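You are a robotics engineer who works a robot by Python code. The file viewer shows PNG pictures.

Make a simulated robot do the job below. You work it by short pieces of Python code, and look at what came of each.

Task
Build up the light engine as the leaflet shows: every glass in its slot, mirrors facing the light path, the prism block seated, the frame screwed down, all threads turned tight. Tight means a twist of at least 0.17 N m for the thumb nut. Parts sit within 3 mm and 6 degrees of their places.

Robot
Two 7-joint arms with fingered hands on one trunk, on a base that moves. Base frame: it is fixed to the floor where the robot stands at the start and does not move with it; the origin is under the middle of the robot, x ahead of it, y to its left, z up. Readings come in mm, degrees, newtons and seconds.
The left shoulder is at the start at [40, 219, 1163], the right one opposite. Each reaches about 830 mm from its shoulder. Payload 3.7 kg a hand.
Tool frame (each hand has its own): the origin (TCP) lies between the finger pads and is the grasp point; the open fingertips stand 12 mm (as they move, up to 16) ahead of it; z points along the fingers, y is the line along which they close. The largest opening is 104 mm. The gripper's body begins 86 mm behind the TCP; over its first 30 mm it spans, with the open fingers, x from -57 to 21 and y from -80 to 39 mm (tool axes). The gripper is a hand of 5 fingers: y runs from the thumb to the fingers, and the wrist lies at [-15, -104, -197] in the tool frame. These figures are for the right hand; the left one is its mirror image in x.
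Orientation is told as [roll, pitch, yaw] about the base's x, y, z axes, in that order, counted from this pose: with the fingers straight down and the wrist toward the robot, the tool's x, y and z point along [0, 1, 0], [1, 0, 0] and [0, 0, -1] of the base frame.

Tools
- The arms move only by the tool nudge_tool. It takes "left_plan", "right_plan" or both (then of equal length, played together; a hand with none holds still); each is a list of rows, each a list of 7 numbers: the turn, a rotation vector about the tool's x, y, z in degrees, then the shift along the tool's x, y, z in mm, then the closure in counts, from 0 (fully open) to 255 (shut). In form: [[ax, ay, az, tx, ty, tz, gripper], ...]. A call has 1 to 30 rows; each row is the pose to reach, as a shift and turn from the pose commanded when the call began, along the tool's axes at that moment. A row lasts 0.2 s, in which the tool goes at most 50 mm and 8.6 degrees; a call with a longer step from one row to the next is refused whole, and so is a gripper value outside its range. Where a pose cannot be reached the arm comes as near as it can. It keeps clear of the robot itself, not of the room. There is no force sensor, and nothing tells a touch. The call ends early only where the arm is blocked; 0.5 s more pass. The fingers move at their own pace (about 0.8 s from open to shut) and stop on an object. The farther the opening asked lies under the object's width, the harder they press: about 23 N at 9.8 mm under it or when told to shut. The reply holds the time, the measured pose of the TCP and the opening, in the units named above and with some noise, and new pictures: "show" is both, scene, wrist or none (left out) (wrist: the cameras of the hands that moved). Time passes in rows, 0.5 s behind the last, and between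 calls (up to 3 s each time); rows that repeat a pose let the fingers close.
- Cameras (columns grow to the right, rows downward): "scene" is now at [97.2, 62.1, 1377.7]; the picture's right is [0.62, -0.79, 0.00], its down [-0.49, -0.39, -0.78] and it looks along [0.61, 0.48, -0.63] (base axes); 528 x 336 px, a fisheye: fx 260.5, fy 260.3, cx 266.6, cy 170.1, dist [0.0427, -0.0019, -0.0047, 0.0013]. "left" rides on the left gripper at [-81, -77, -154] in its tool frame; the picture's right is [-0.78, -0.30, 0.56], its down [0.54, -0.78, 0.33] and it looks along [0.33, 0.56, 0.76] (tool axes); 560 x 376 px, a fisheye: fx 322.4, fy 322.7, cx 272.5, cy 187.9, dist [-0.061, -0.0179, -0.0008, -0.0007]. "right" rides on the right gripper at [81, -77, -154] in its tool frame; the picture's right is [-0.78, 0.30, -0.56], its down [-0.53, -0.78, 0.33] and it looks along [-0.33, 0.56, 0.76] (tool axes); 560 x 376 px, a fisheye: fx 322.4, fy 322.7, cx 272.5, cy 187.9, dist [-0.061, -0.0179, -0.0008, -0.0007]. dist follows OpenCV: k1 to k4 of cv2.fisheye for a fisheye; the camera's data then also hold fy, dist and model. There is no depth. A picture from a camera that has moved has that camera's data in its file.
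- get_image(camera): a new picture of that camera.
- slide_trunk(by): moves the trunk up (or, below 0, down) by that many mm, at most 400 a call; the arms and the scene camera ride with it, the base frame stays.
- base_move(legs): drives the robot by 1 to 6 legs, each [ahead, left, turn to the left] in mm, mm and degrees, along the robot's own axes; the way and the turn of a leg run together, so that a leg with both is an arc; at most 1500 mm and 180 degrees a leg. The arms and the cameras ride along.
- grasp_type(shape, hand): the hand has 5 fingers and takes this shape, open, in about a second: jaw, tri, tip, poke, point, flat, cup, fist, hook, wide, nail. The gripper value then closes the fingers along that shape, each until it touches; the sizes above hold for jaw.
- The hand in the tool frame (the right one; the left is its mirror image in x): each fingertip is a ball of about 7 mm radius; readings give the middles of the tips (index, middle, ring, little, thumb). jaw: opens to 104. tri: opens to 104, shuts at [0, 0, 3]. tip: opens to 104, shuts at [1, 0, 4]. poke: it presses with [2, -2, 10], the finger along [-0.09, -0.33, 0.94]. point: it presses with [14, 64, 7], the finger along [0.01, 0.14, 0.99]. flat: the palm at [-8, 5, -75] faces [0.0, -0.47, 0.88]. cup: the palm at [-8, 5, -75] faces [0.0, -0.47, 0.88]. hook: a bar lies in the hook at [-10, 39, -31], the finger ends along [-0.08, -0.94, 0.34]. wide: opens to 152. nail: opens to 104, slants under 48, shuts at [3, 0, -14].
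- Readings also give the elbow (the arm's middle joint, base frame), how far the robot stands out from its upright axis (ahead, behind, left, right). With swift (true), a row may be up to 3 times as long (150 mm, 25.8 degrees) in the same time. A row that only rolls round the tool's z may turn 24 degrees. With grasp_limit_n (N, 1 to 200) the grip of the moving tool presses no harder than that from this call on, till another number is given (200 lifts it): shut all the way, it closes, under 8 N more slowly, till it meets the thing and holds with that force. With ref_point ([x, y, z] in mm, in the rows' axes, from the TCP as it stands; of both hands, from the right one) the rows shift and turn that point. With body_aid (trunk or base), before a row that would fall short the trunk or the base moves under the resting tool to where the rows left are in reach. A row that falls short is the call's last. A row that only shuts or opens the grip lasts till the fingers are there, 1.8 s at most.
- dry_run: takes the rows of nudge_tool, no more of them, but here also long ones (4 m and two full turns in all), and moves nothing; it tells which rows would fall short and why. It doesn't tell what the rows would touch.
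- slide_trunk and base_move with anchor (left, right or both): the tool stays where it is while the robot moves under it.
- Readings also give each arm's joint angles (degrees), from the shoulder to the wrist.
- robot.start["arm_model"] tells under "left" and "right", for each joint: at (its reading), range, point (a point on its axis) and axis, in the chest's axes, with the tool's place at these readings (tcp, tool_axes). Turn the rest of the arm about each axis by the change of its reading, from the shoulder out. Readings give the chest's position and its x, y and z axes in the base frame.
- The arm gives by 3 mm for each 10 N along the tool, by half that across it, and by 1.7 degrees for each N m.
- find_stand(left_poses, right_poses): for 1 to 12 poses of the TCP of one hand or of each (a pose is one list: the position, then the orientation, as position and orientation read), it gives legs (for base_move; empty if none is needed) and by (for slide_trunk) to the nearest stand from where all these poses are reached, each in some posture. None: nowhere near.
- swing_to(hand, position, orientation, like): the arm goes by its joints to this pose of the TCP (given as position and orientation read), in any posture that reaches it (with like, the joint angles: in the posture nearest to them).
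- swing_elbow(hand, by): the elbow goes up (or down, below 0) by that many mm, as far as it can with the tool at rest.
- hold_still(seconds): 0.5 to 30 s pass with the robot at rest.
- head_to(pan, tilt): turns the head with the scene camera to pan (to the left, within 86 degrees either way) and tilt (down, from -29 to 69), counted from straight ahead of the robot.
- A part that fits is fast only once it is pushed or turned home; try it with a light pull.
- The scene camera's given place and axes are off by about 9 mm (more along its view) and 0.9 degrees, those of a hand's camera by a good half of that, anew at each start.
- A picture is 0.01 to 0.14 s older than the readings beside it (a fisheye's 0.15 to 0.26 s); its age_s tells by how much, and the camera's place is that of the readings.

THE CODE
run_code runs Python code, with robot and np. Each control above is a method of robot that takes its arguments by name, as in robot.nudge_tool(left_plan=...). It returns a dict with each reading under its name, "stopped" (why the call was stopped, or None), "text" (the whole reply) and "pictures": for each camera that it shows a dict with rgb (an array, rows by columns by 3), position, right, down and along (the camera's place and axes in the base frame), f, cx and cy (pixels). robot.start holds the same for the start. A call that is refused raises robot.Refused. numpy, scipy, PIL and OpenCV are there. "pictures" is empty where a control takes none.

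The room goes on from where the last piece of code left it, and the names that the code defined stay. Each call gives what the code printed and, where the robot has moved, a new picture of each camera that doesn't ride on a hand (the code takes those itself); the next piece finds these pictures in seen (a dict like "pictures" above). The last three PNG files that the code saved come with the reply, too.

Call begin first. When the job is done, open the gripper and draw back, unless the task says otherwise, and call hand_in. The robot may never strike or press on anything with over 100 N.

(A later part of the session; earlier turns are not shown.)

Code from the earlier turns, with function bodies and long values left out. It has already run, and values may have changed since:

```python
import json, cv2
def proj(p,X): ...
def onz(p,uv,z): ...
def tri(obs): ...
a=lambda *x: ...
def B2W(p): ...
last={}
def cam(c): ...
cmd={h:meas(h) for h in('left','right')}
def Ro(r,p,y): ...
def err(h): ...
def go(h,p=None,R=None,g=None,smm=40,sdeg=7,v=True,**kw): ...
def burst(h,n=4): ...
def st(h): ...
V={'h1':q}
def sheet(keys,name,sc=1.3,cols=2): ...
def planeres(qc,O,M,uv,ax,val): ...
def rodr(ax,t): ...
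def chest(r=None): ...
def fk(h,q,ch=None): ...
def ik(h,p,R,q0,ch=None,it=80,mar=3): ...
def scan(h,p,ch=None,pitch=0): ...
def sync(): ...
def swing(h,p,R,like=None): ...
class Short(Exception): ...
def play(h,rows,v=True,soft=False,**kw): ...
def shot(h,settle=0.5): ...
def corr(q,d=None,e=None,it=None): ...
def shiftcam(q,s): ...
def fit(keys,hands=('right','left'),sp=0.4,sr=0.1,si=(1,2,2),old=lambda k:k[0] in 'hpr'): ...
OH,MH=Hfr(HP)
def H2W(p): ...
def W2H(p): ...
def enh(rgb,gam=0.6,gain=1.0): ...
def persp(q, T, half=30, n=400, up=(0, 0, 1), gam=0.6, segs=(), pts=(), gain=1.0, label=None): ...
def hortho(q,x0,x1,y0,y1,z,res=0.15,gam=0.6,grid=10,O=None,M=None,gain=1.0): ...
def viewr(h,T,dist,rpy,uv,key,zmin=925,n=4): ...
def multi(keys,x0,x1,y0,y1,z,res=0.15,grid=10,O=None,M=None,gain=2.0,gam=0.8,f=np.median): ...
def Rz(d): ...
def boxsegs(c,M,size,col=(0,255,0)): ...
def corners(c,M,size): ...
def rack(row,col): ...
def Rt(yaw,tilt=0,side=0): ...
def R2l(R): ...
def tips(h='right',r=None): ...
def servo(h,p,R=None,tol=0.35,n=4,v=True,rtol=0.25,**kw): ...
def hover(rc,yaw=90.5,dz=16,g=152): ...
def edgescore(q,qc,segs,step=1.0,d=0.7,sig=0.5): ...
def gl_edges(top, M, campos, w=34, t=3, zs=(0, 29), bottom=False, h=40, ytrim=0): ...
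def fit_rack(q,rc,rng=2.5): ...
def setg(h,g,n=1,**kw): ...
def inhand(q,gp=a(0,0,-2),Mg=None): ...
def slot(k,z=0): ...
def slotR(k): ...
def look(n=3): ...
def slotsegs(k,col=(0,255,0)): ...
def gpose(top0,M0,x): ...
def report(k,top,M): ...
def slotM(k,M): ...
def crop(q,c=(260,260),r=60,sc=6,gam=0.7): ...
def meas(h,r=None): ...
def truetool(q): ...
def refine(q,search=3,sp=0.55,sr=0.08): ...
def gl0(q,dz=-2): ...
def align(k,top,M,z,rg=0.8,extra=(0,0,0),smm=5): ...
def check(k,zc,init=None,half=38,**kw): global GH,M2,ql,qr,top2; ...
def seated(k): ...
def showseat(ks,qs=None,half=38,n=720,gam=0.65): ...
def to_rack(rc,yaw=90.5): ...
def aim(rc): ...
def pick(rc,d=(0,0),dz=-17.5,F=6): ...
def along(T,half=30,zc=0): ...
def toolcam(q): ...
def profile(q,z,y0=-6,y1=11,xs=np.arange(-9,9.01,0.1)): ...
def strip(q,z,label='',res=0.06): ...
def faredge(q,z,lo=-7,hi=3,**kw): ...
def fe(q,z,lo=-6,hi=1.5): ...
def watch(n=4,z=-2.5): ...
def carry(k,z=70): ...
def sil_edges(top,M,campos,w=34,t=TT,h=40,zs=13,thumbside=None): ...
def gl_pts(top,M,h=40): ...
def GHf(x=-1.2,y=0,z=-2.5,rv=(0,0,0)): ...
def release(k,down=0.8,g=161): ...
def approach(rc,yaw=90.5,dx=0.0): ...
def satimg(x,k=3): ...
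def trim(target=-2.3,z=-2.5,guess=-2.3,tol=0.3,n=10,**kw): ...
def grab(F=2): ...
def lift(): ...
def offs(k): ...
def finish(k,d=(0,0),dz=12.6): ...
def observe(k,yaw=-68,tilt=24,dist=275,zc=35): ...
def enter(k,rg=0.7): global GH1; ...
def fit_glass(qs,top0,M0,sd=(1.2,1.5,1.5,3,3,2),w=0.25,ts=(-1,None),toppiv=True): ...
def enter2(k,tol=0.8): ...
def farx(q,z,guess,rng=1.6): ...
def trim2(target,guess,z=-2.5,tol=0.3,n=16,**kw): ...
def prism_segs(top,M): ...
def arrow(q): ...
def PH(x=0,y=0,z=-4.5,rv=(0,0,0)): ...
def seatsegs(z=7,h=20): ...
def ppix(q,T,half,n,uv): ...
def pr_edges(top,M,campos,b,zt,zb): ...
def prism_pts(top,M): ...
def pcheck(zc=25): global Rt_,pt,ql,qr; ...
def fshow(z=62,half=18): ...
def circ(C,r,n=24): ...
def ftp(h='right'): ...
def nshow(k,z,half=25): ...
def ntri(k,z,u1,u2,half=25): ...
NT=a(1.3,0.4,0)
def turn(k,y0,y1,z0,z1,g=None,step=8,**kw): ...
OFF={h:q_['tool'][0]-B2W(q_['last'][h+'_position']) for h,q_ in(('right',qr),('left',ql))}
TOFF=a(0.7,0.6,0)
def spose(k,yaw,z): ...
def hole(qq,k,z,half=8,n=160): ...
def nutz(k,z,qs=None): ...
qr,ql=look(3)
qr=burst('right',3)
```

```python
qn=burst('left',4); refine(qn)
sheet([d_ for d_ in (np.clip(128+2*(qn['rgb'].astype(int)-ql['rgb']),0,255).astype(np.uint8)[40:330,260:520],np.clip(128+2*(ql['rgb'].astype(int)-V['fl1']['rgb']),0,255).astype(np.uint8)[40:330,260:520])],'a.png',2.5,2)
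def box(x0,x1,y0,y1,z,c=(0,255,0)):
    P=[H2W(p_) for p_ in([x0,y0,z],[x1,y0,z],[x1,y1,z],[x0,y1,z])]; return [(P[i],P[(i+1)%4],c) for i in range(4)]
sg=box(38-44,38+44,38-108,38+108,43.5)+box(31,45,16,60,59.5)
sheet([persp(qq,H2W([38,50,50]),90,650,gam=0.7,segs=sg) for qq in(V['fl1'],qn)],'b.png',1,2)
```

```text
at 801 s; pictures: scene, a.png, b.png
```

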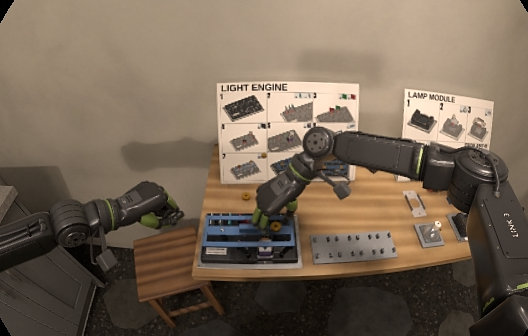

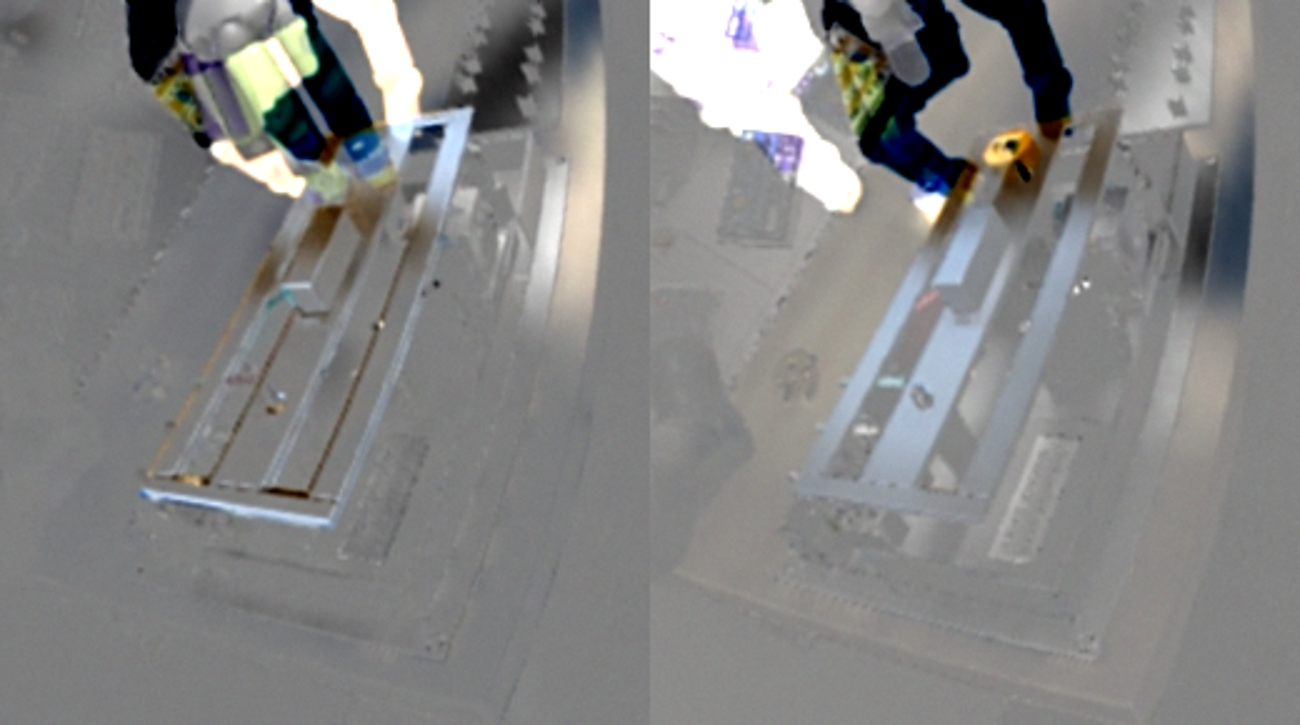

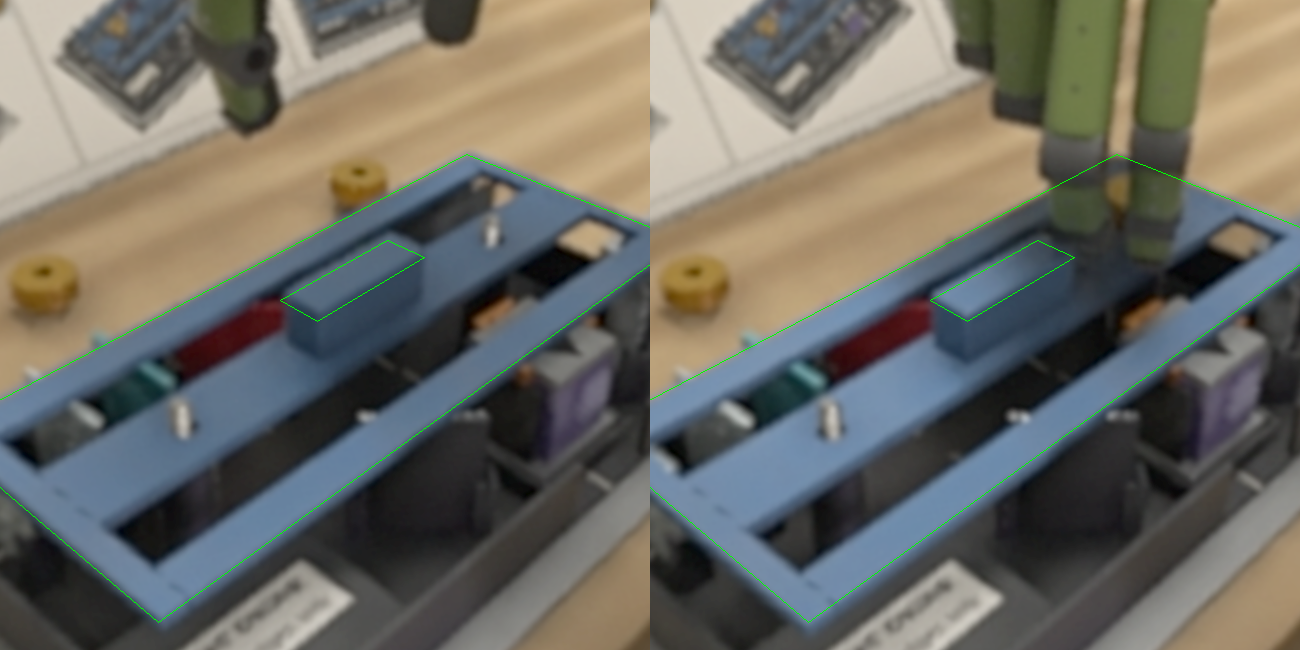

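```python
go('right',*spose('SRs',115,75),smm=4)
turn('SRs',115,45,75,75)
go('right',*spose('SRs',45,62.3),smm=5)
def stroke(k,z,dz=-0.6,y0=45,y1=-60,N=8,gopen=175):
    setg('right',255,1,grasp_limit_n=N); ftp()
    turn(k,y0,y1,z-0.3,z+dz); ftp()
    setg('right',gopen,1)
    turn(k,y1,y0,z+dz+0.5,z+dz,v=False)
stroke('SRs',62.3)
qr,ql=look(3); nutz('SRs',62); nshow('SRs',62)
```

```text
right p [618.76 529.09 935.23] o [  0.1  -0.2 115.1] err [0.64 0.78 2.41] [0.14 0.18 0.1 ] open 34.4 q [  84   25 -100   81  123  -61  -73] elb [ 501.  212. 1201.] t 801.8
right p [618.34 528.46 933.73] o [-0.2  0.  45. ] err [0.93 1.53 0.91] [-0.14 -0.14 -0.  ] open 34.4 q [  95   32 -116  112   53  -40   55] elb [ 487.  181. 1247.] t 804.0
right p [619.07 528.02 920.53] o [-0.1 -0.1 45.2] err [1.66 1.09 0.41] [ 0.   -0.14  0.2 ] open 34.4 q [  93   31 -116  111   50  -39   56] elb [ 487.  179. 1237.] t 805.6
open 16.7 [ 8.9 15.3  5.1] [ -0.2 -18.2   3. ] [1.56 1.11 0.21]
16.7 [[8.9, 15.3, 5.1], [-8.4, 14.0, 4.3], [-25.4, -7.0, -60.6], [-36.6, -7.1, -65.3], [-0.2, -18.2, 3.0]]
right p [615.59 527.84 921.33] o [  0.1   0.  -60. ] err [0.14 0.01 1.81] [ 0.05 -0.09 -0.  ] open 15.2 q [  82    5 -102   92   62 -109  147] elb [ 522.  322. 1182.] t 810.4
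15.2 [[8.5, 15.4, 4.1], [-8.2, 13.3, 3.5], [-25.0, -4.4, -66.0], [-36.6, -4.7, -70.5], [-0.8, -17.9, 3.2]]
open 31.6 [ 7.6 23.8  4.4] [ -0.6 -24.8   2.6] [ 0.23 -0.01  1.71]
R (array([-0.39,  0.79, -0.3 ,  0.03,  0.04, -0.04]), array([14,  0,  9, 10, 12]), 95) 
L (array([-0.14, -0.05,  0.04, -0.04, -0.01,  0.01]), array([ 0,  3,  0,  4, 10]), 77)
nut z [(np.float64(62.68), np.float64(0.12)), (np.float64(62.26), np.float64(0.22))] tri [ 0.36 -0.07 62.13] tcp true z 62.71 cmd 61.7
at 816 s; pictures: scene, a.png
```

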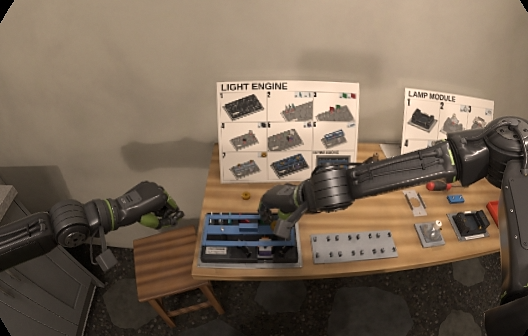

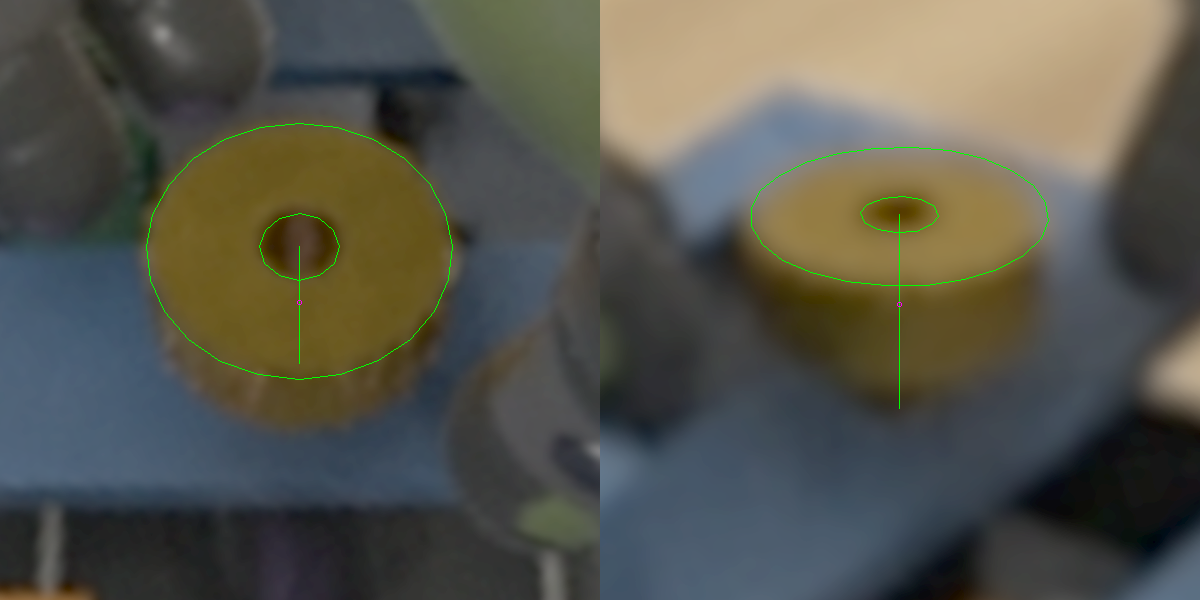

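```python
zn=62.2; hist=[]
for i in range(4):
    stroke('SRs',zn)
    qr,ql=look(3); zs,X=nutz('SRs',zn); hist.append(zs); zn=float(np.clip(zs[1][0],zn-1.2,zn))
nshow('SRs',62)
```

```text
open 14.7 [ 9.  15.4  5.3] [ -0.9 -18.    3.6] [1.97 0.53 1.81]
14.7 [[9.0, 15.4, 5.3], [-8.7, 14.4, 4.4], [-25.3, -7.4, -56.7], [-35.9, -8.4, -63.4], [-0.9, -18.0, 3.6]]
right p [615.49 528.97 920.63] o [ -0.2  -0.2 -60.3] err [0.04 1.15 1.21] [-0.27  0.07 -0.3 ] open 13.7 q [  82    5 -102   91   62 -109  147] elb [ 519.  326. 1182.] t 820.6
13.7 [[9.0, 15.4, 5.3], [-9.1, 13.1, 2.6], [-25.4, -3.5, -64.9], [-37.3, -6.0, -70.3], [-0.9, -18.0, 3.6]]
open 33.7 [ 8.6 23.8  3.6] [ -0.3 -25.2   3.3] [ 0.83 -0.11  0.71]
R (array([-1.06,  0.14,  0.02,  0.05, -0.05, -0.06]), array([13,  0,  9,  8, 12]), 89) 
L (array([ 0.14, -0.11, -0.  , -0.09,  0.03,  0.03]), array([ 0,  4,  0,  3, 10]), 86)
nut z [(np.float64(62.5), np.float64(0.16)), (np.float64(61.82), np.float64(0.47))] tri [ 0.69 -0.08 61.54] tcp true z 63.35 cmd 61.6
open 17.7 [ 9.2 16.9  4.2] [ -0.5 -17.4   3.4] [0.97 2.34 1.51]
17.7 [[9.2, 16.9, 4.2], [-8.9, 14.3, 2.9], [-24.6, -6.5, -62.3], [-35.6, -6.7, -68.1], [-0.5, -17.4, 3.4]]
right p [614.82 528.68 920.63] o [ -0.2  -0.1 -59.9] err [-0.63  0.86  1.59] [-0.19  0.12  0.1 ] open 15.7 q [  82    5 -102   92   62 -109  147] elb [ 521.  325. 1184.] t 831.3
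15.7 [[9.2, 16.9, 4.2], [-8.8, 14.3, 5.0], [-24.7, -4.0, -64.6], [-37.3, -5.9, -70.3], [-1.1, -17.7, 3.5]]
open 31.4 [ 8.8 24.5  5.3] [  0.1 -24.4   3.2] [-0.49  1.04 -0.01]
R (array([-0.83,  0.71,  0.07,  0.02,  0.01,  0.  ]), array([13,  0,  8,  9, 13]), 93) 
L (array([-0.04, -0.09,  0.13, -0.07,  0.03,  0.04]), array([0, 3, 0, 4, 9]), 79)
nut z [(np.float64(62.34), np.float64(0.46)), (np.float64(61.48), np.float64(0.42))] tri [ 0.8  -0.26 61.12] tcp true z 61.43 cmd 61.22
open 13.9 [ 8.9 15.7  5.8] [  0.1 -17.8   3. ] [0.54 1.09 0.09]
13.9 [[8.9, 15.7, 5.8], [-8.8, 15.5, 4.4], [-24.9, -6.9, -56.6], [-37.0, -8.0, -62.0], [0.1, -17.8, 3.0]]
right p [614.3  528.58 920.13] o [ -0.2  -0.2 -60.1] err [-1.15  0.75  1.43] [-0.27  0.07 -0.1 ] open 13.4 q [  80    5 -101   91   60 -110  146] elb [ 521.  323. 1179.] t 841.6
13.4 [[9.4, 14.0, 5.0], [-9.2, 13.9, 3.7], [-24.5, -4.1, -65.4], [-36.9, -6.0, -69.6], [0.1, -17.8, 3.0]]
open 35.2 [ 8.2 22.8  3.7] [  0.  -25.8   2. ] [-1.05  0.73  1.43]
R (array([-0.31,  0.43,  0.93,  0.  ,  0.02,  0.01]), array([14,  0,  9,  8, 11]), 99) 
L (array([ 0.08, -0.03,  0.03, -0.07,  0.03,  0.04]), array([ 0,  3,  0,  4, 10]), 82)
nut z [(np.float64(61.96), np.float64(0.39)), (np.float64(61.2), np.float64(0.41))] tri [ 0.73 -0.21 60.87] tcp true z 60.91 cmd 60.88
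open 16.5 [ 8.8 16.9  4.2] [ -0.8 -16.9   3.5] [0.55 0.58 0.13]
16.5 [[8.8, 16.9, 4.2], [-9.1, 14.5, 3.4], [-25.6, -7.2, -59.6], [-36.6, -7.3, -66.1], [-0.8, -16.9, 3.5]]
right p [616.33 529.73 919.63] o [ -0.1   0.  -60.3] err [0.88 1.91 1.21] [-0.05  0.09 -0.3 ] open 15.0 q [  80    5 -100   91   59 -110  146] elb [ 519.  322. 1173.] t 852.0
15.0 [[8.1, 15.2, 3.6], [-9.1, 14.5, 3.4], [-25.5, -4.5, -64.9], [-36.7, -5.8, -70.1], [-0.8, -16.9, 3.5]]
open 31.7 [ 7.2 23.9  3.9] [ -0.4 -24.4   2.1] [1.48 0.68 0.61]
R (array([-0.43, -0.5 ,  1.07,  0.09,  0.02,  0.02]), array([14,  0,  8,  7, 13]), 95) 
L (array([-0.4 ,  0.19,  0.01, -0.08, -0.04,  0.03]), array([ 0,  3,  0,  5, 10]), 88)
nut z [(np.float64(61.88), np.float64(0.32)), (np.float64(60.98), np.float64(0.33))] tri [ 0.68 -0.18 60.74] tcp true z 58.45 cmd 60.6
at 858 s; pictures: scene, a.png
```

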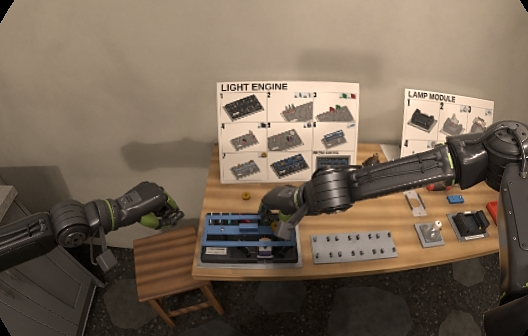

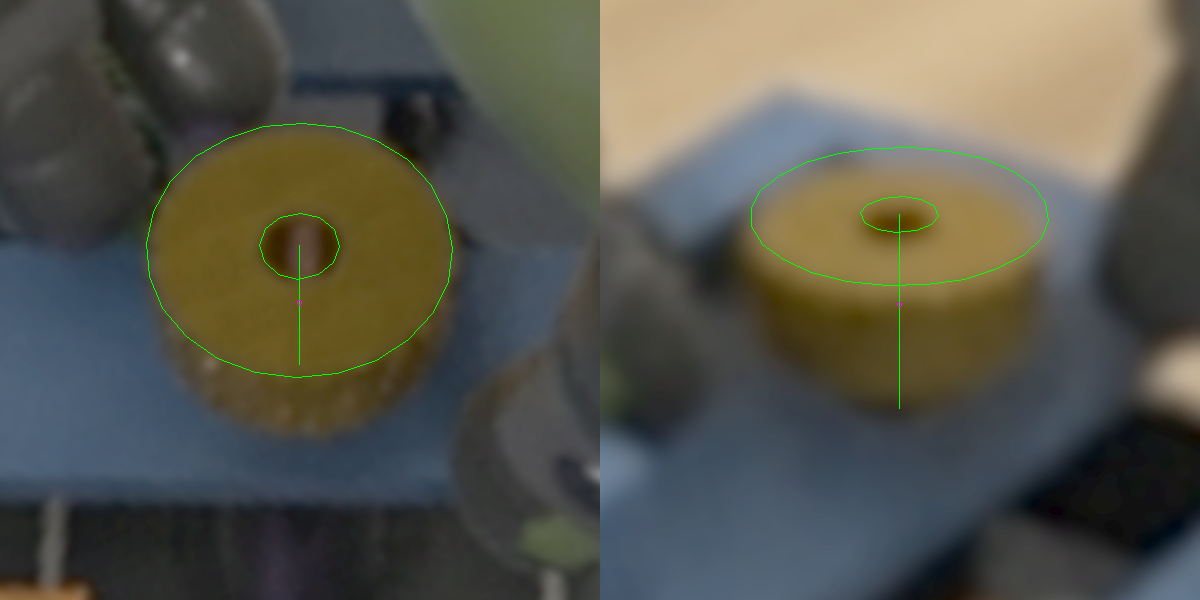

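```python
def stroke(k,z,y0=45,y1=-60,N=8,gopen=175,zmin=57.6):
    zc=max(z-0.2,zmin); ze=max(z-0.5,zmin)
    go('right',*spose(k,y0,zc),smm=2,v=False)
    p,R=cmd['right']; play('right',[(p,R,255)],v=False,grasp_limit_n=N); f0=np.array(last['right_fingertips'])[[0,1,4]]; o0=last['right_opening']
    turn(k,y0,y1,zc,ze,v=False); f1=np.array(last['right_fingertips'])[[0,1,4]]; e=err('right')
    print('open',o0,last['right_opening'],'dx',(f1-f0)[:,0].round(1),'err',e[0].round(1),e[1].round(2))
    p,R=cmd['right']; play('right',[(p,R,gopen)],v=False)
    turn(k,y1,y0,ze+2,ze+2,v=False)
def meas_nut(k,zn):
    global qr,ql
    qr=burst('right',2); ql=burst('left',3); refine(qr); refine(ql)
    return nutz(k,zn)
for i in range(8):
    stroke('SRs',zn)
    zs,X=meas_nut('SRs',zn); hist.append(zs); zn=float(np.clip(zs[1][0],zn-0.6,zn))
nshow('SRs',zn)
```

```text
open 14.7 14.4 dx [-0.2 -0.9 -0.6] err [-1.   0.9 -0.6] [-0.2   0.35  0.2 ]
nut z [(np.float64(61.38), np.float64(0.42)), (np.float64(60.7), np.float64(0.18))] tri [ 0.5  -0.25 60.5 ] tcp true z 62.4 cmd 62.48
open 19.0 16.5 dx [-1.3  0.  -0.8] err [-0.4 -0.9 -1.4] [-0.01  0.22 -0.2 ]
nut z [(np.float64(61.04), np.float64(0.26)), (np.float64(60.4), np.float64(0.18))] tri [ 0.45 -0.16 60.24] tcp true z 62.27 cmd 62.2
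open 17.9 18.6 dx [ 1.9 -1.3 -1. ] err [-0.2  0.7 -0.4] [0.02 0.36 0.1 ]
nut z [(np.float64(60.78), np.float64(0.24)), (np.float64(60.18), np.float64(0.14))] tri [ 0.38 -0.15 60.04] tcp true z 62.0 cmd 61.9
open 18.7 16.3 dx [-1.5  0.1 -0.3] err [-0.9  0.6 -0.7] [-0.15  0.26  0.1 ]
nut z [(np.float64(60.36), np.float64(0.17)), (np.float64(59.9), np.float64(0.29))] tri [ 0.46 -0.09 59.69] tcp true z 61.29 cmd 61.68
open 16.6 15.6 dx [-0.3  0.  -0.9] err [-0.1  1.   0.6] [-0.19  0.12 -0.2 ]
nut z [(np.float64(60.02), np.float64(0.28)), (np.float64(59.5), np.float64(0.17))] tri [ 0.4  -0.17 59.33] tcp true z 61.1 cmd 61.4
open 17.7 15.4 dx [0.7 0.  0. ] err [-0.4 -0.3  1.1] [0.04 0.14 0.1 ]
nut z [(np.float64(59.72), np.float64(0.2)), (np.float64(59.34), np.float64(0.41))] tri [ 0.56 -0.09 59.05] tcp true z 63.48 cmd 61.0
open 19.8 18.2 dx [ 0.   0.3 -0.5] err [-0.7  0.1  1.3] [-0.32  0.16 -0.2 ]
nut z [(np.float64(59.4), np.float64(0.21)), (np.float64(59.1), np.float64(0.18))] tri [ 0.32 -0.11 58.94] tcp true z 61.45 cmd 60.84
open 16.0 14.0 dx [ 0.4 -1.8 -1.1] err [0.4 0.6 1.2] [ 0.09  0.05 -0.  ]
nut z [(np.float64(59.58), np.float64(0.18)), (np.float64(58.8), np.float64(0.21))] tri [ 0.48 -0.12 58.66] tcp true z 61.31 cmd 60.6
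at 945 s; pictures: scene, a.png
```

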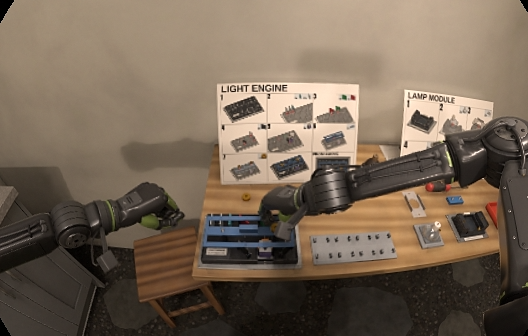

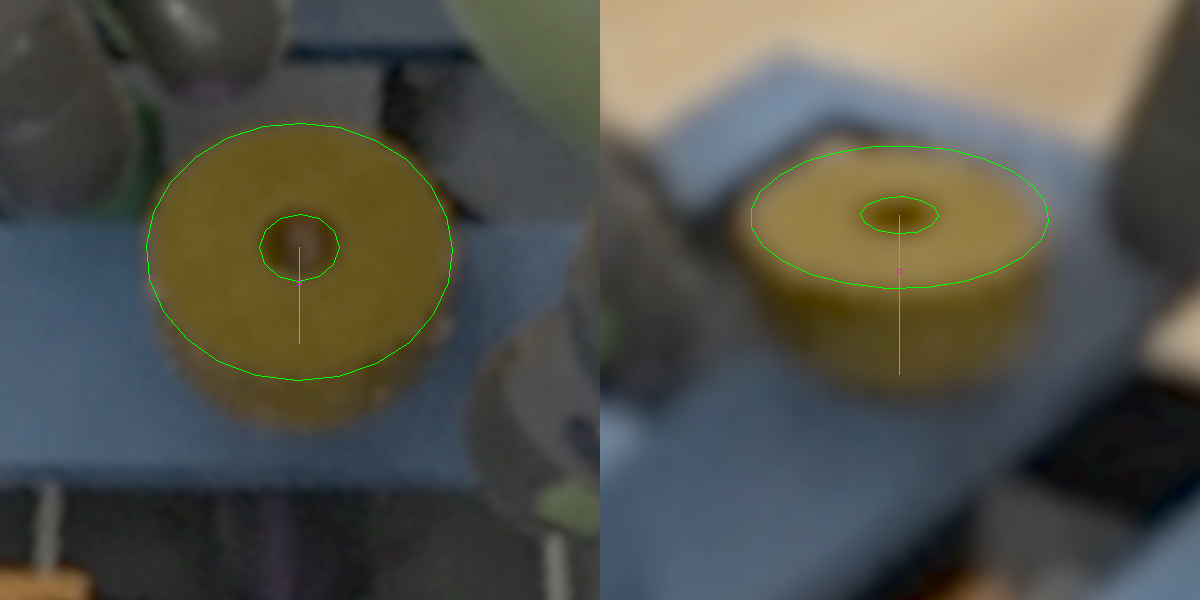

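```python
for i in range(6):
    stroke('SRs',zn)
    zs,X=meas_nut('SRs',zn); hist.append(zs); zn=float(np.clip(zs[1][0],zn-0.6,zn))
nshow('SRs',zn); sheet([qr['rgb'],ql['rgb']],'b.png',1.5,1)
```

```text
open 16.8 15.6 dx [-0.5  0.  -2.1] err [1.4 1.2 1.4] [-0.11  0.4   0.1 ]
nut z [(np.float64(59.16), np.float64(0.45)), (np.float64(58.68), np.float64(0.26))] tri [ 0.53 -0.24 58.39] tcp true z 60.62 cmd 60.3
open 18.3 15.6 dx [ 0.7  0.3 -2.8] err [-1.6  0.   0.7] [-0.34  0.38  0.3 ]
nut z [(np.float64(59.04), np.float64(0.14)), (np.float64(58.6), np.float64(0.22))] tri [ 0.38 -0.07 58.45] tcp true z 60.29 cmd 60.18
open 18.2 18.3 dx [-0.5  1.8 -3.6] err [-0.4 -0.5  1.3] [-0.34  0.38  0.1 ]
nut z [(np.float64(59.0), np.float64(0.28)), (np.float64(58.6), np.float64(0.25))] tri [ 0.44 -0.15 58.38] tcp true z 60.48 cmd 60.1
open 19.2 18.3 dx [ 0.1 -1.  -2.5] err [-2.3 -1.2  1.5] [-0.19  0.12  0.3 ]
nut z [(np.float64(58.6), np.float64(0.26)), (np.float64(58.56), np.float64(0.55))] tri [ 0.61 -0.08 58.14] tcp true z 58.52 cmd 60.1
open 20.1 16.1 dx [-1.3 -0.4 -2.9] err [ 0.9 -0.4 -1.3] [-0.25  0.43  0.6 ]
nut z [(np.float64(59.14), np.float64(0.24)), (np.float64(58.66), np.float64(0.46))] tri [ 0.64 -0.1  58.34] tcp true z 60.03 cmd 60.06
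open 17.0 17.3 dx [-1.8 -2.1  3.3] err [ 1.7  1.4 -0.1] [-0.19  0.12 -0.1 ]
nut z [(np.float64(59.06), np.float64(0.3)), (np.float64(58.78), np.float64(0.58))] tri [ 0.71 -0.11 58.36] tcp true z 60.22 cmd 60.06
at 1009 s; pictures: scene, a.png, b.png
```

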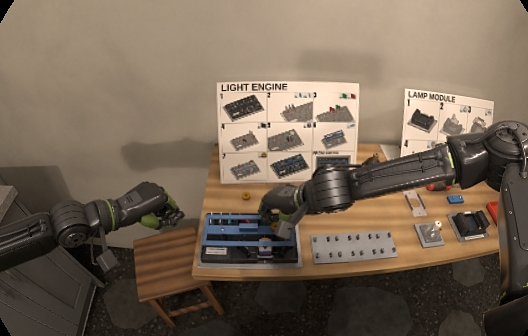

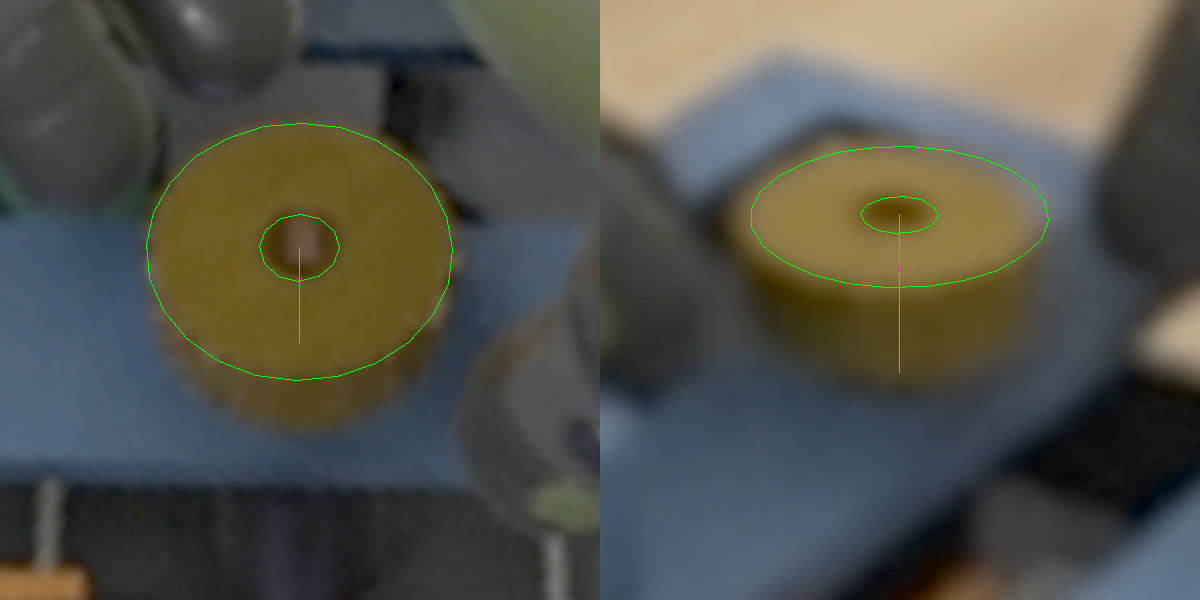

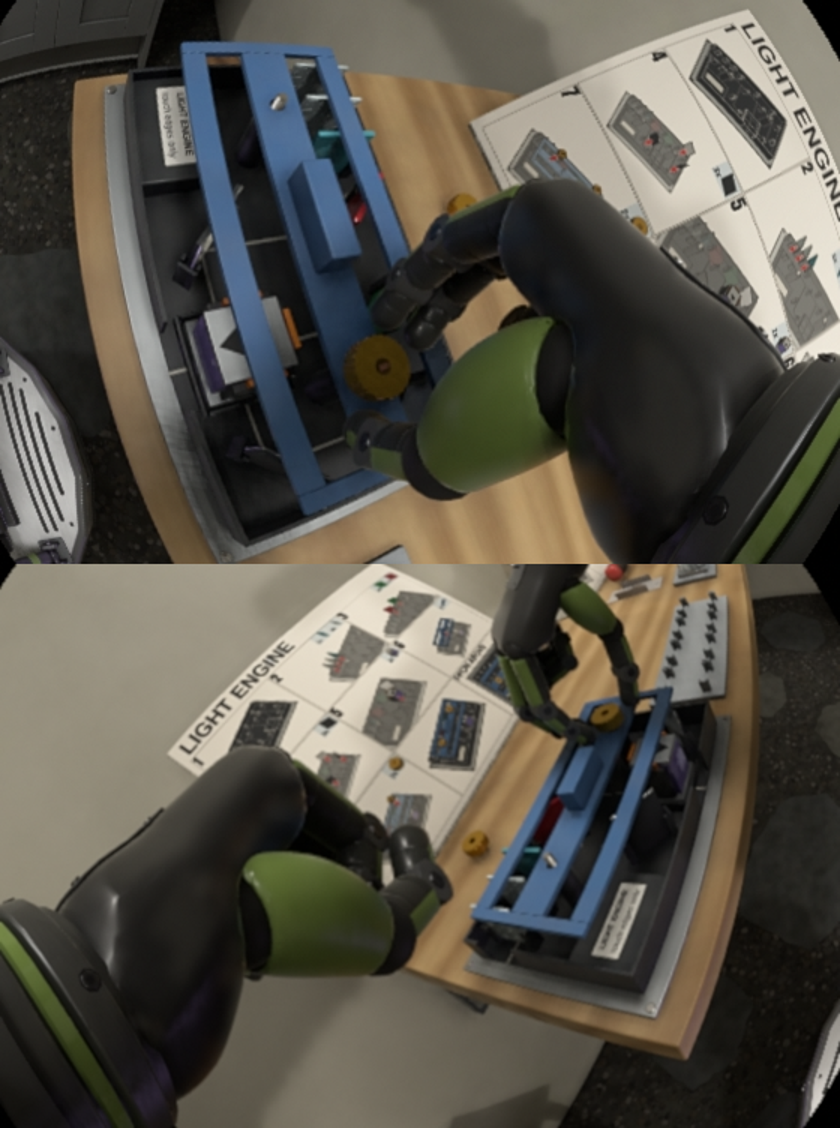

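```python
def tyaw(q):
    R=truetool(q)[1]; return np.degrees(np.arctan2(R[1,1],R[0,1]))
def snap(tag,k='SRs',n=3):
    q=burst('right',n); refine(q); f=np.array(last['right_fingertips'])[[0,1,4]]
    cy=np.degrees(np.arctan2(cmd['right'][1][1,1],cmd['right'][1][0,1]))
    print(tag,'cmd',round(cy,2),'cam-cmd',round(tyaw(q)-cy,2),'read',err('right')[1].round(2),'dp',(truetool(q)[0]-cmd['right'][0]).round(1),'open',last['right_opening'],f.round(1).tolist())
    return q,persp(q,slot(k,53),24,400,gam=0.6,label=tag)
ims=[];Q=[]
def S_(t,k='SRs'):
    q,im=snap(t,k); Q.append(q); ims.append(im)
go('right',*spose('SRs',45,58.2),smm=1,v=False); S_('open')
p,R=cmd['right']; play('right',[(p,R,255)],v=False,grasp_limit_n=15); S_('shut')
y=45
for y1 in(38,30,22,14,5):
    turn('SRs',y,y1,58.2,58.2,step=4,v=False); y=y1; S_(str(y))
p,R=cmd['right']; play('right',[(p,R,175)],v=False); S_('rel')
sheet(ims,'a.png',1,4)
```

```text
open cmd 45.0 cam-cmd -0.09 read [ 0.    0.14 -0.1 ] dp [ 1.7 -0.6 -0.2] open 33.0 [[7.8, 23.0, 4.8], [-9.5, 23.5, 3.1], [-0.2, -24.3, 2.2]]
shut cmd 45.0 cam-cmd -0.12 read [ 0.    0.14 -0.1 ] dp [ 1.6 -1.   0.1] open 17.3 [[9.4, 17.2, 4.4], [-9.1, 12.3, 3.3], [0.3, -15.8, 3.6]]
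38 cmd 38.0 cam-cmd -0.09 read [-0.03  0.36 -0.1 ] dp [ 1.8 -0.7 -0.3] open 15.8 [[8.7, 16.3, 3.4], [-9.1, 12.3, 3.3], [-2.2, -15.6, 3.1]]
30 cmd 30.0 cam-cmd 0.04 read [-0.17 -0.1   0.  ] dp [ 1.4 -0.8 -0.4] open 15.5 [[8.7, 16.3, 3.4], [-9.1, 12.3, 3.3], [-2.8, -14.7, 3.5]]
22 cmd 22.0 cam-cmd -0.21 read [ 0.   0.  -0.2] dp [ 2.2 -3.7 -0.6] open 14.8 [[7.7, 16.4, 4.5], [-9.1, 9.0, 1.7], [-1.8, -14.4, 2.6]]
14 cmd 14.0 cam-cmd 0.15 read [-0.17  0.27  0.1 ] dp [ 2.1 -4.3 -0.1] open 14.7 [[7.6, 16.8, 2.6], [-8.8, 10.2, 2.6], [-1.9, -13.9, 1.9]]
5 cmd 5.0 cam-cmd -0.04 read [-0.22  0.18  0.  ] dp [ 1.8 -6.4  0.2] open 13.4 [[8.3, 16.2, 3.2], [-9.0, 4.8, 0.3], [-2.0, -12.0, 1.9]]
rel cmd 5.0 cam-cmd 0.19 read [0.08 0.21 0.1 ] dp [ 1.5 -0.1  0.6] open 34.1 [[9.0, 22.9, 3.6], [-9.3, 22.4, 3.1], [0.1, -24.5, 3.1]]
at 1022 s; pictures: scene, a.png
```

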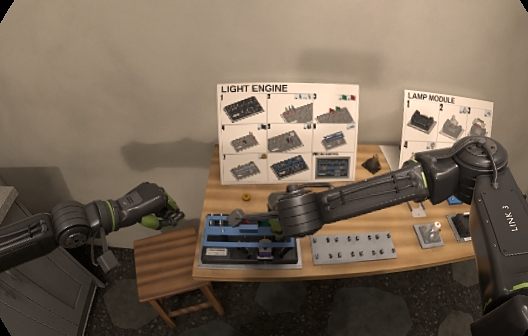

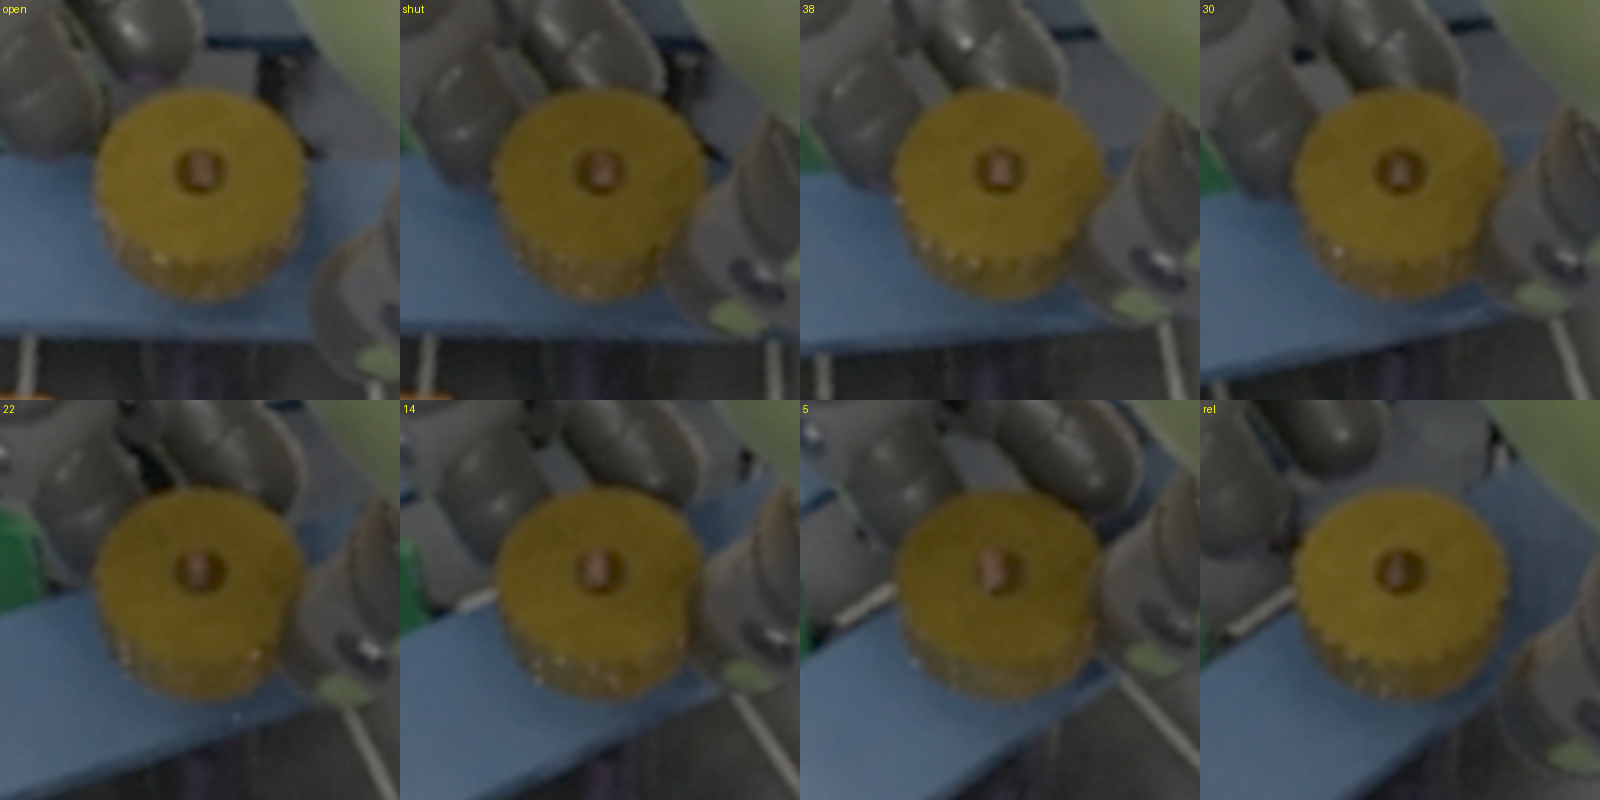

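```python
turn('SRs',5,45,60,60,v=False); go('right',*spose('SRs',45,58.2),smm=1,v=False)
q=burst('right',6); refine(q); Q.append(q)
def unwrap(q,k,ztop=58.6,r=12.2):
    qc=corr(q); h=hole(q,k,ztop); C=onz(h[0],h[1],OH[2]+ztop)
    az=np.radians(np.arange(0,360,0.5))
    rr=np.arange(9.5,r,0.1); zz=np.arange(0,9,0.15)
    P=np.concatenate([C+np.stack([np.outer(rr,np.cos(az)),np.outer(rr,np.sin(az)),0*np.outer(rr,az)],-1), C+np.stack([np.outer(zz*0+r,np.cos(az)),np.outer(zz*0+r,np.sin(az)),-np.outer(zz,az*0+1)],-1)])
    uv=proj(qc,P).astype(np.float32); return cv2.remap(q['rgb'],uv[...,0],uv[...,1],cv2.INTER_LANCZOS4)
U=[unwrap(q_,'SRs') for q_ in(Q[0],Q[7],Q[8])]
sheet([enh(u,0.7,1.6) for u in U],'a.png',2,1)
for u in U:
    g=u[20:70,260:440,0].astype(float).mean(0); g-=cv2.GaussianBlur(g[None],(0,0),15)[0]; az=np.radians(np.arange(260,440)*0.5)
    print([(k,round(abs((g*np.exp(1j*k*az)).mean()),2)) for k in range(16,40,2)])
```

```text
[(16, np.float64(0.76)), (18, np.float64(0.68)), (20, np.float64(0.46)), (22, np.float64(0.52)), (24, np.float64(0.77)), (26, np.float64(0.74)), (28, np.float64(0.41)), (30, np.float64(0.16)), (32, np.float64(0.04)), (34, np.float64(0.1)), (36, np.float64(0.09)), (38, np.float64(0.2))]
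[(16, np.float64(0.41)), (18, np.float64(0.24)), (20, np.float64(0.09)), (22, np.float64(0.33)), (24, np.float64(0.36)), (26, np.float64(0.12)), (28, np.float64(0.17)), (30, np.float64(0.23)), (32, np.float64(0.13)), (34, np.float64(0.06)), (36, np.float64(0.07)), (38, np.float64(0.08))]
[(16, np.float64(0.47)), (18, np.float64(0.19)), (20, np.float64(0.37)), (22, np.float64(0.03)), (24, np.float64(0.44)), (26, np.float64(0.41)), (28, np.float64(0.17)), (30, np.float64(0.33)), (32, np.float64(0.24)), (34, np.float64(0.1)), (36, np.float64(0.17)), (38, np.float64(0.26))]
at 1024 s; pictures: scene, a.png
```

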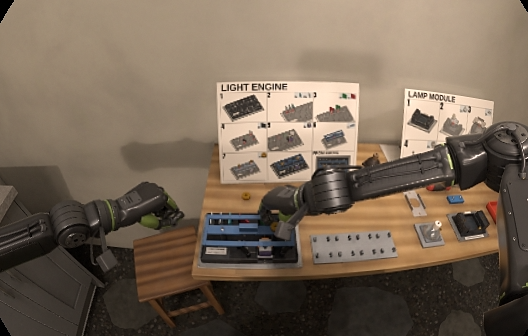

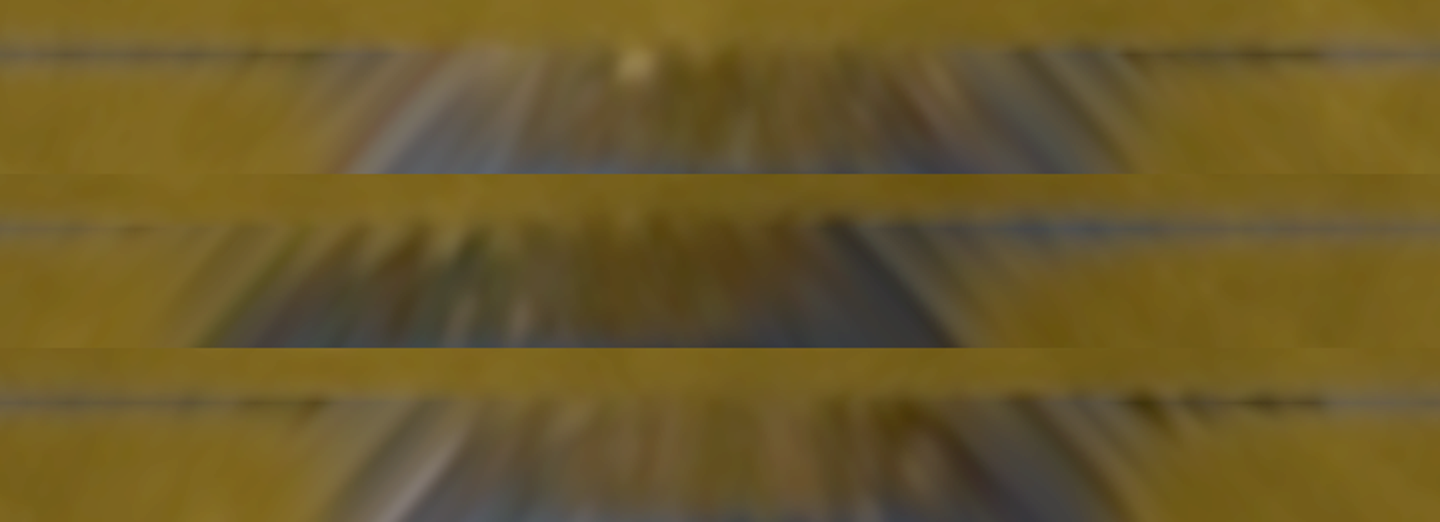

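```python
def nut_in_tool(q,k,z=58.6):
    p,R=truetool(q); return ((slot(k,z)+a(0.4,-0.1,0)-p)@R).round(1)
print(nut_in_tool(Q[-1],'SRs'))
NT=a(-2.0,0.3,0); TOFF=a(1.0,0.0,0)
ims=[];Q2=[]
def S_(t,k='SRs'):
    q,im=snap(t,k); Q2.append(q); ims.append(im); print('    nut in tool',nut_in_tool(q,k))
go('right',*spose('SRs',45,61),smm=2,v=False); go('right',*spose('SRs',45,58.2),smm=1,v=False); S_('open')
p,R=cmd['right']; play('right',[(p,R,255)],v=False,grasp_limit_n=20); S_('shut')
y=45
for y1 in(39,33,27,21,15):
    turn('SRs',y,y1,58.2,58.2,step=3,v=False); y=y1; S_(str(y))
p,R=cmd['right']; play('right',[(p,R,175)],v=False); S_('rel')
sheet(ims,'a.png',1,4)
```

```text
[ 2.   0.3 -1. ]
open cmd 45.0 cam-cmd -0.15 read [ 0.07  0.07 -0.  ] dp [ 1.4 -0.1  0.4] open 33.9 [[9.0, 22.9, 3.6], [-9.3, 22.4, 3.1], [0.1, -24.5, 3.1]]
    nut in tool [-2.   0.3  0. ]
shut cmd 45.0 cam-cmd -0.15 read [-0.    0.14 -0.  ] dp [ 0.9 -0.3  0.2] open 15.1 [[10.3, 13.4, 4.0], [-9.2, 15.1, 3.4], [0.2, -17.0, 2.8]]
    nut in tool [-2.2  0.8 -0.2]
39 cmd 39.0 cam-cmd 0.12 read [ 0.2  -0.09  0.  ] dp [0.6 0.7 0.2] open 15.1 [[9.2, 12.6, 3.4], [-8.6, 14.6, 3.5], [0.6, -16.7, 2.6]]
    nut in tool [-3.2  0.4 -0.2]
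33 cmd 33.0 cam-cmd 0.49 read [0.33 0.22 0.5 ] dp [-0.   1.2  0.4] open 15.2 [[8.9, 12.0, 4.3], [-8.7, 15.7, 2.2], [-0.5, -16.1, 3.0]]
    nut in tool [-3.9  0.8 -0. ]
27 cmd 27.0 cam-cmd 0.3 read [0.22 0.23 0.3 ] dp [-0.1  1.7  0.4] open 15.5 [[9.2, 10.6, 3.3], [-7.3, 15.9, 2.4], [-1.0, -16.3, 2.6]]
    nut in tool [-4.3  0.8 -0. ]
21 cmd 21.0 cam-cmd 0.41 read [ 0.13 -0.06  0.4 ] dp [0.1 2.  0.2] open 15.6 [[9.2, 10.6, 3.3], [-7.3, 15.9, 2.4], [-0.5, -16.4, 3.0]]
    nut in tool [-4.4  0.7 -0.2]
15 cmd 15.0 cam-cmd 0.38 read [0.33 0.3  0.4 ] dp [0.4 2.3 0.4] open 15.0 [[9.2, 10.6, 3.3], [-7.6, 16.3, 3.1], [-0.5, -16.4, 3.0]]
    nut in tool [-4.6  0.7 -0. ]
rel cmd 15.0 cam-cmd -0.06 read [ 0.14  0.24 -0.  ] dp [ 1.6 -0.1  0.6] open 33.3 [[9.3, 23.8, 4.0], [-7.6, 23.6, 3.8], [0.3, -23.6, 3.4]]
    nut in tool [-2.   0.2  0.2]
at 1037 s; pictures: scene, a.png
```

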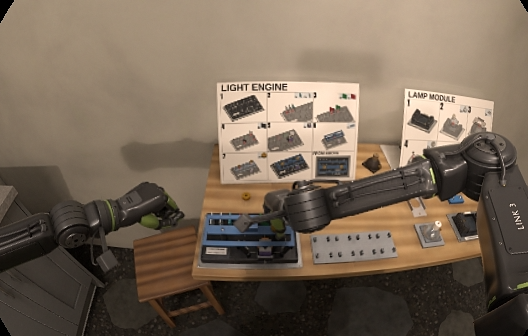

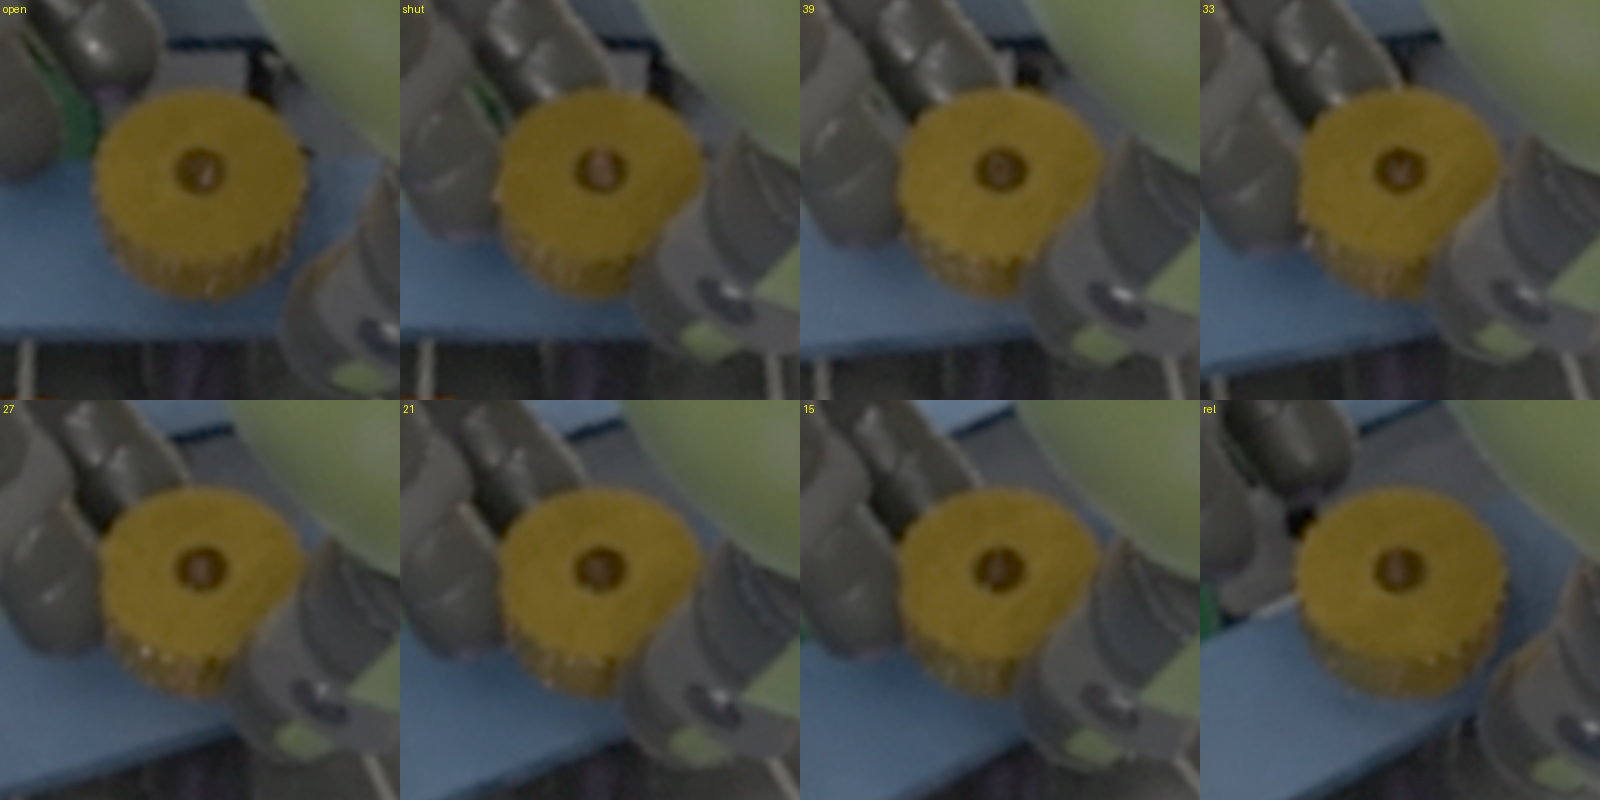

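```python
def tighten(k,nx,z=58.2,N=200,ys=(39,33,27,21,15),y0=45,yfrom=None):
    global NT,ims,Q2
    ims=[];Q2=[]
    cy=np.degrees(np.arctan2(cmd['right'][1][1,1],cmd['right'][1][0,1]))
    NT=a(nx,0.3,0)
    turn(k,cy,y0+0.01,z+2.5,z+2.5,v=False); go('right',*spose(k,y0,z),smm=1,v=False); S_('open',k)
    p,R=cmd['right']; play('right',[(p,R,255)],v=False,grasp_limit_n=N); S_('shut',k)
    y=y0
    for y1 in ys:
        turn(k,y,y1,z,z,step=3,v=False); y=y1; S_(str(y),k)
    p,R=cmd['right']; play('right',[(p,R,175)],v=False); S_('rel',k)
    sheet(ims,'a.png',1,4)
tighten('SRs',-0.6)
```

```text
open cmd 45.0 cam-cmd 0.03 read [-0.21  0.07  0.1 ] dp [ 1.5 -0.6  0.6] open 33.8 [[9.3, 23.8, 4.0], [-7.6, 23.6, 3.8], [0.3, -23.6, 3.4]]
    nut in tool [-0.2  0.5  0.2]
shut cmd 45.0 cam-cmd 0.03 read [-0.21  0.07  0.1 ] dp [ 0.9 -0.7  0.2] open 16.4 [[9.6, 14.5, 3.2], [-10.3, 13.8, 2.9], [1.0, -16.2, 3.3]]
    nut in tool [-0.5  1.1 -0.2]
39 cmd 39.0 cam-cmd 0.21 read [0.17 0.27 0.2 ] dp [ 0.7 -0.5  1. ] open 16.1 [[8.5, 14.2, 2.9], [-10.3, 13.8, 2.9], [-1.8, -15.7, 3.2]]
    nut in tool [-0.8  1.1  0.6]
33 cmd 33.0 cam-cmd 0.13 read [-0.16  0.25  0.1 ] dp [ 0.8 -0.3  0.9] open 14.7 [[9.6, 14.0, 4.1], [-10.2, 13.5, 4.3], [-3.0, -16.2, 1.7]]
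    nut in tool [-0.8  0.9  0.5]
27 cmd 27.0 cam-cmd 0.03 read [-0.27  0.09 -0.1 ] dp [ 2.6 -2.6  1.2] open 14.7 [[8.6, 14.8, 5.0], [-8.2, 10.3, 1.7], [-0.8, -16.0, 3.1]]
    nut in tool [2.1 0.4 0.8]
21 cmd 21.0 cam-cmd 0.14 read [0.06 0.13 0.2 ] dp [ 2.4 -2.7  1.3] open 14.7 [[8.6, 14.8, 5.0], [-8.5, 11.6, 3.5], [-1.5, -15.9, 2.1]]
    nut in tool [2.1 0.3 0.9]
15 cmd 15.0 cam-cmd 0.29 read [0.  0.  0.3] dp [ 2.5 -2.7  1.4] open 14.6 [[8.6, 14.8, 5.0], [-8.9, 11.6, 1.0], [-1.6, -16.7, 2.2]]
    nut in tool [ 2.2 -0.   1. ]
rel cmd 15.0 cam-cmd 0.04 read [0.17 0.15 0.1 ] dp [ 2.2 -0.4  0.1] open 34.1 [[7.6, 22.9, 3.7], [-8.9, 23.3, 4.0], [0.1, -23.5, 3.2]]
    nut in tool [-0.1 -0.4 -0.3]
at 1051 s; pictures: scene, a.png
```

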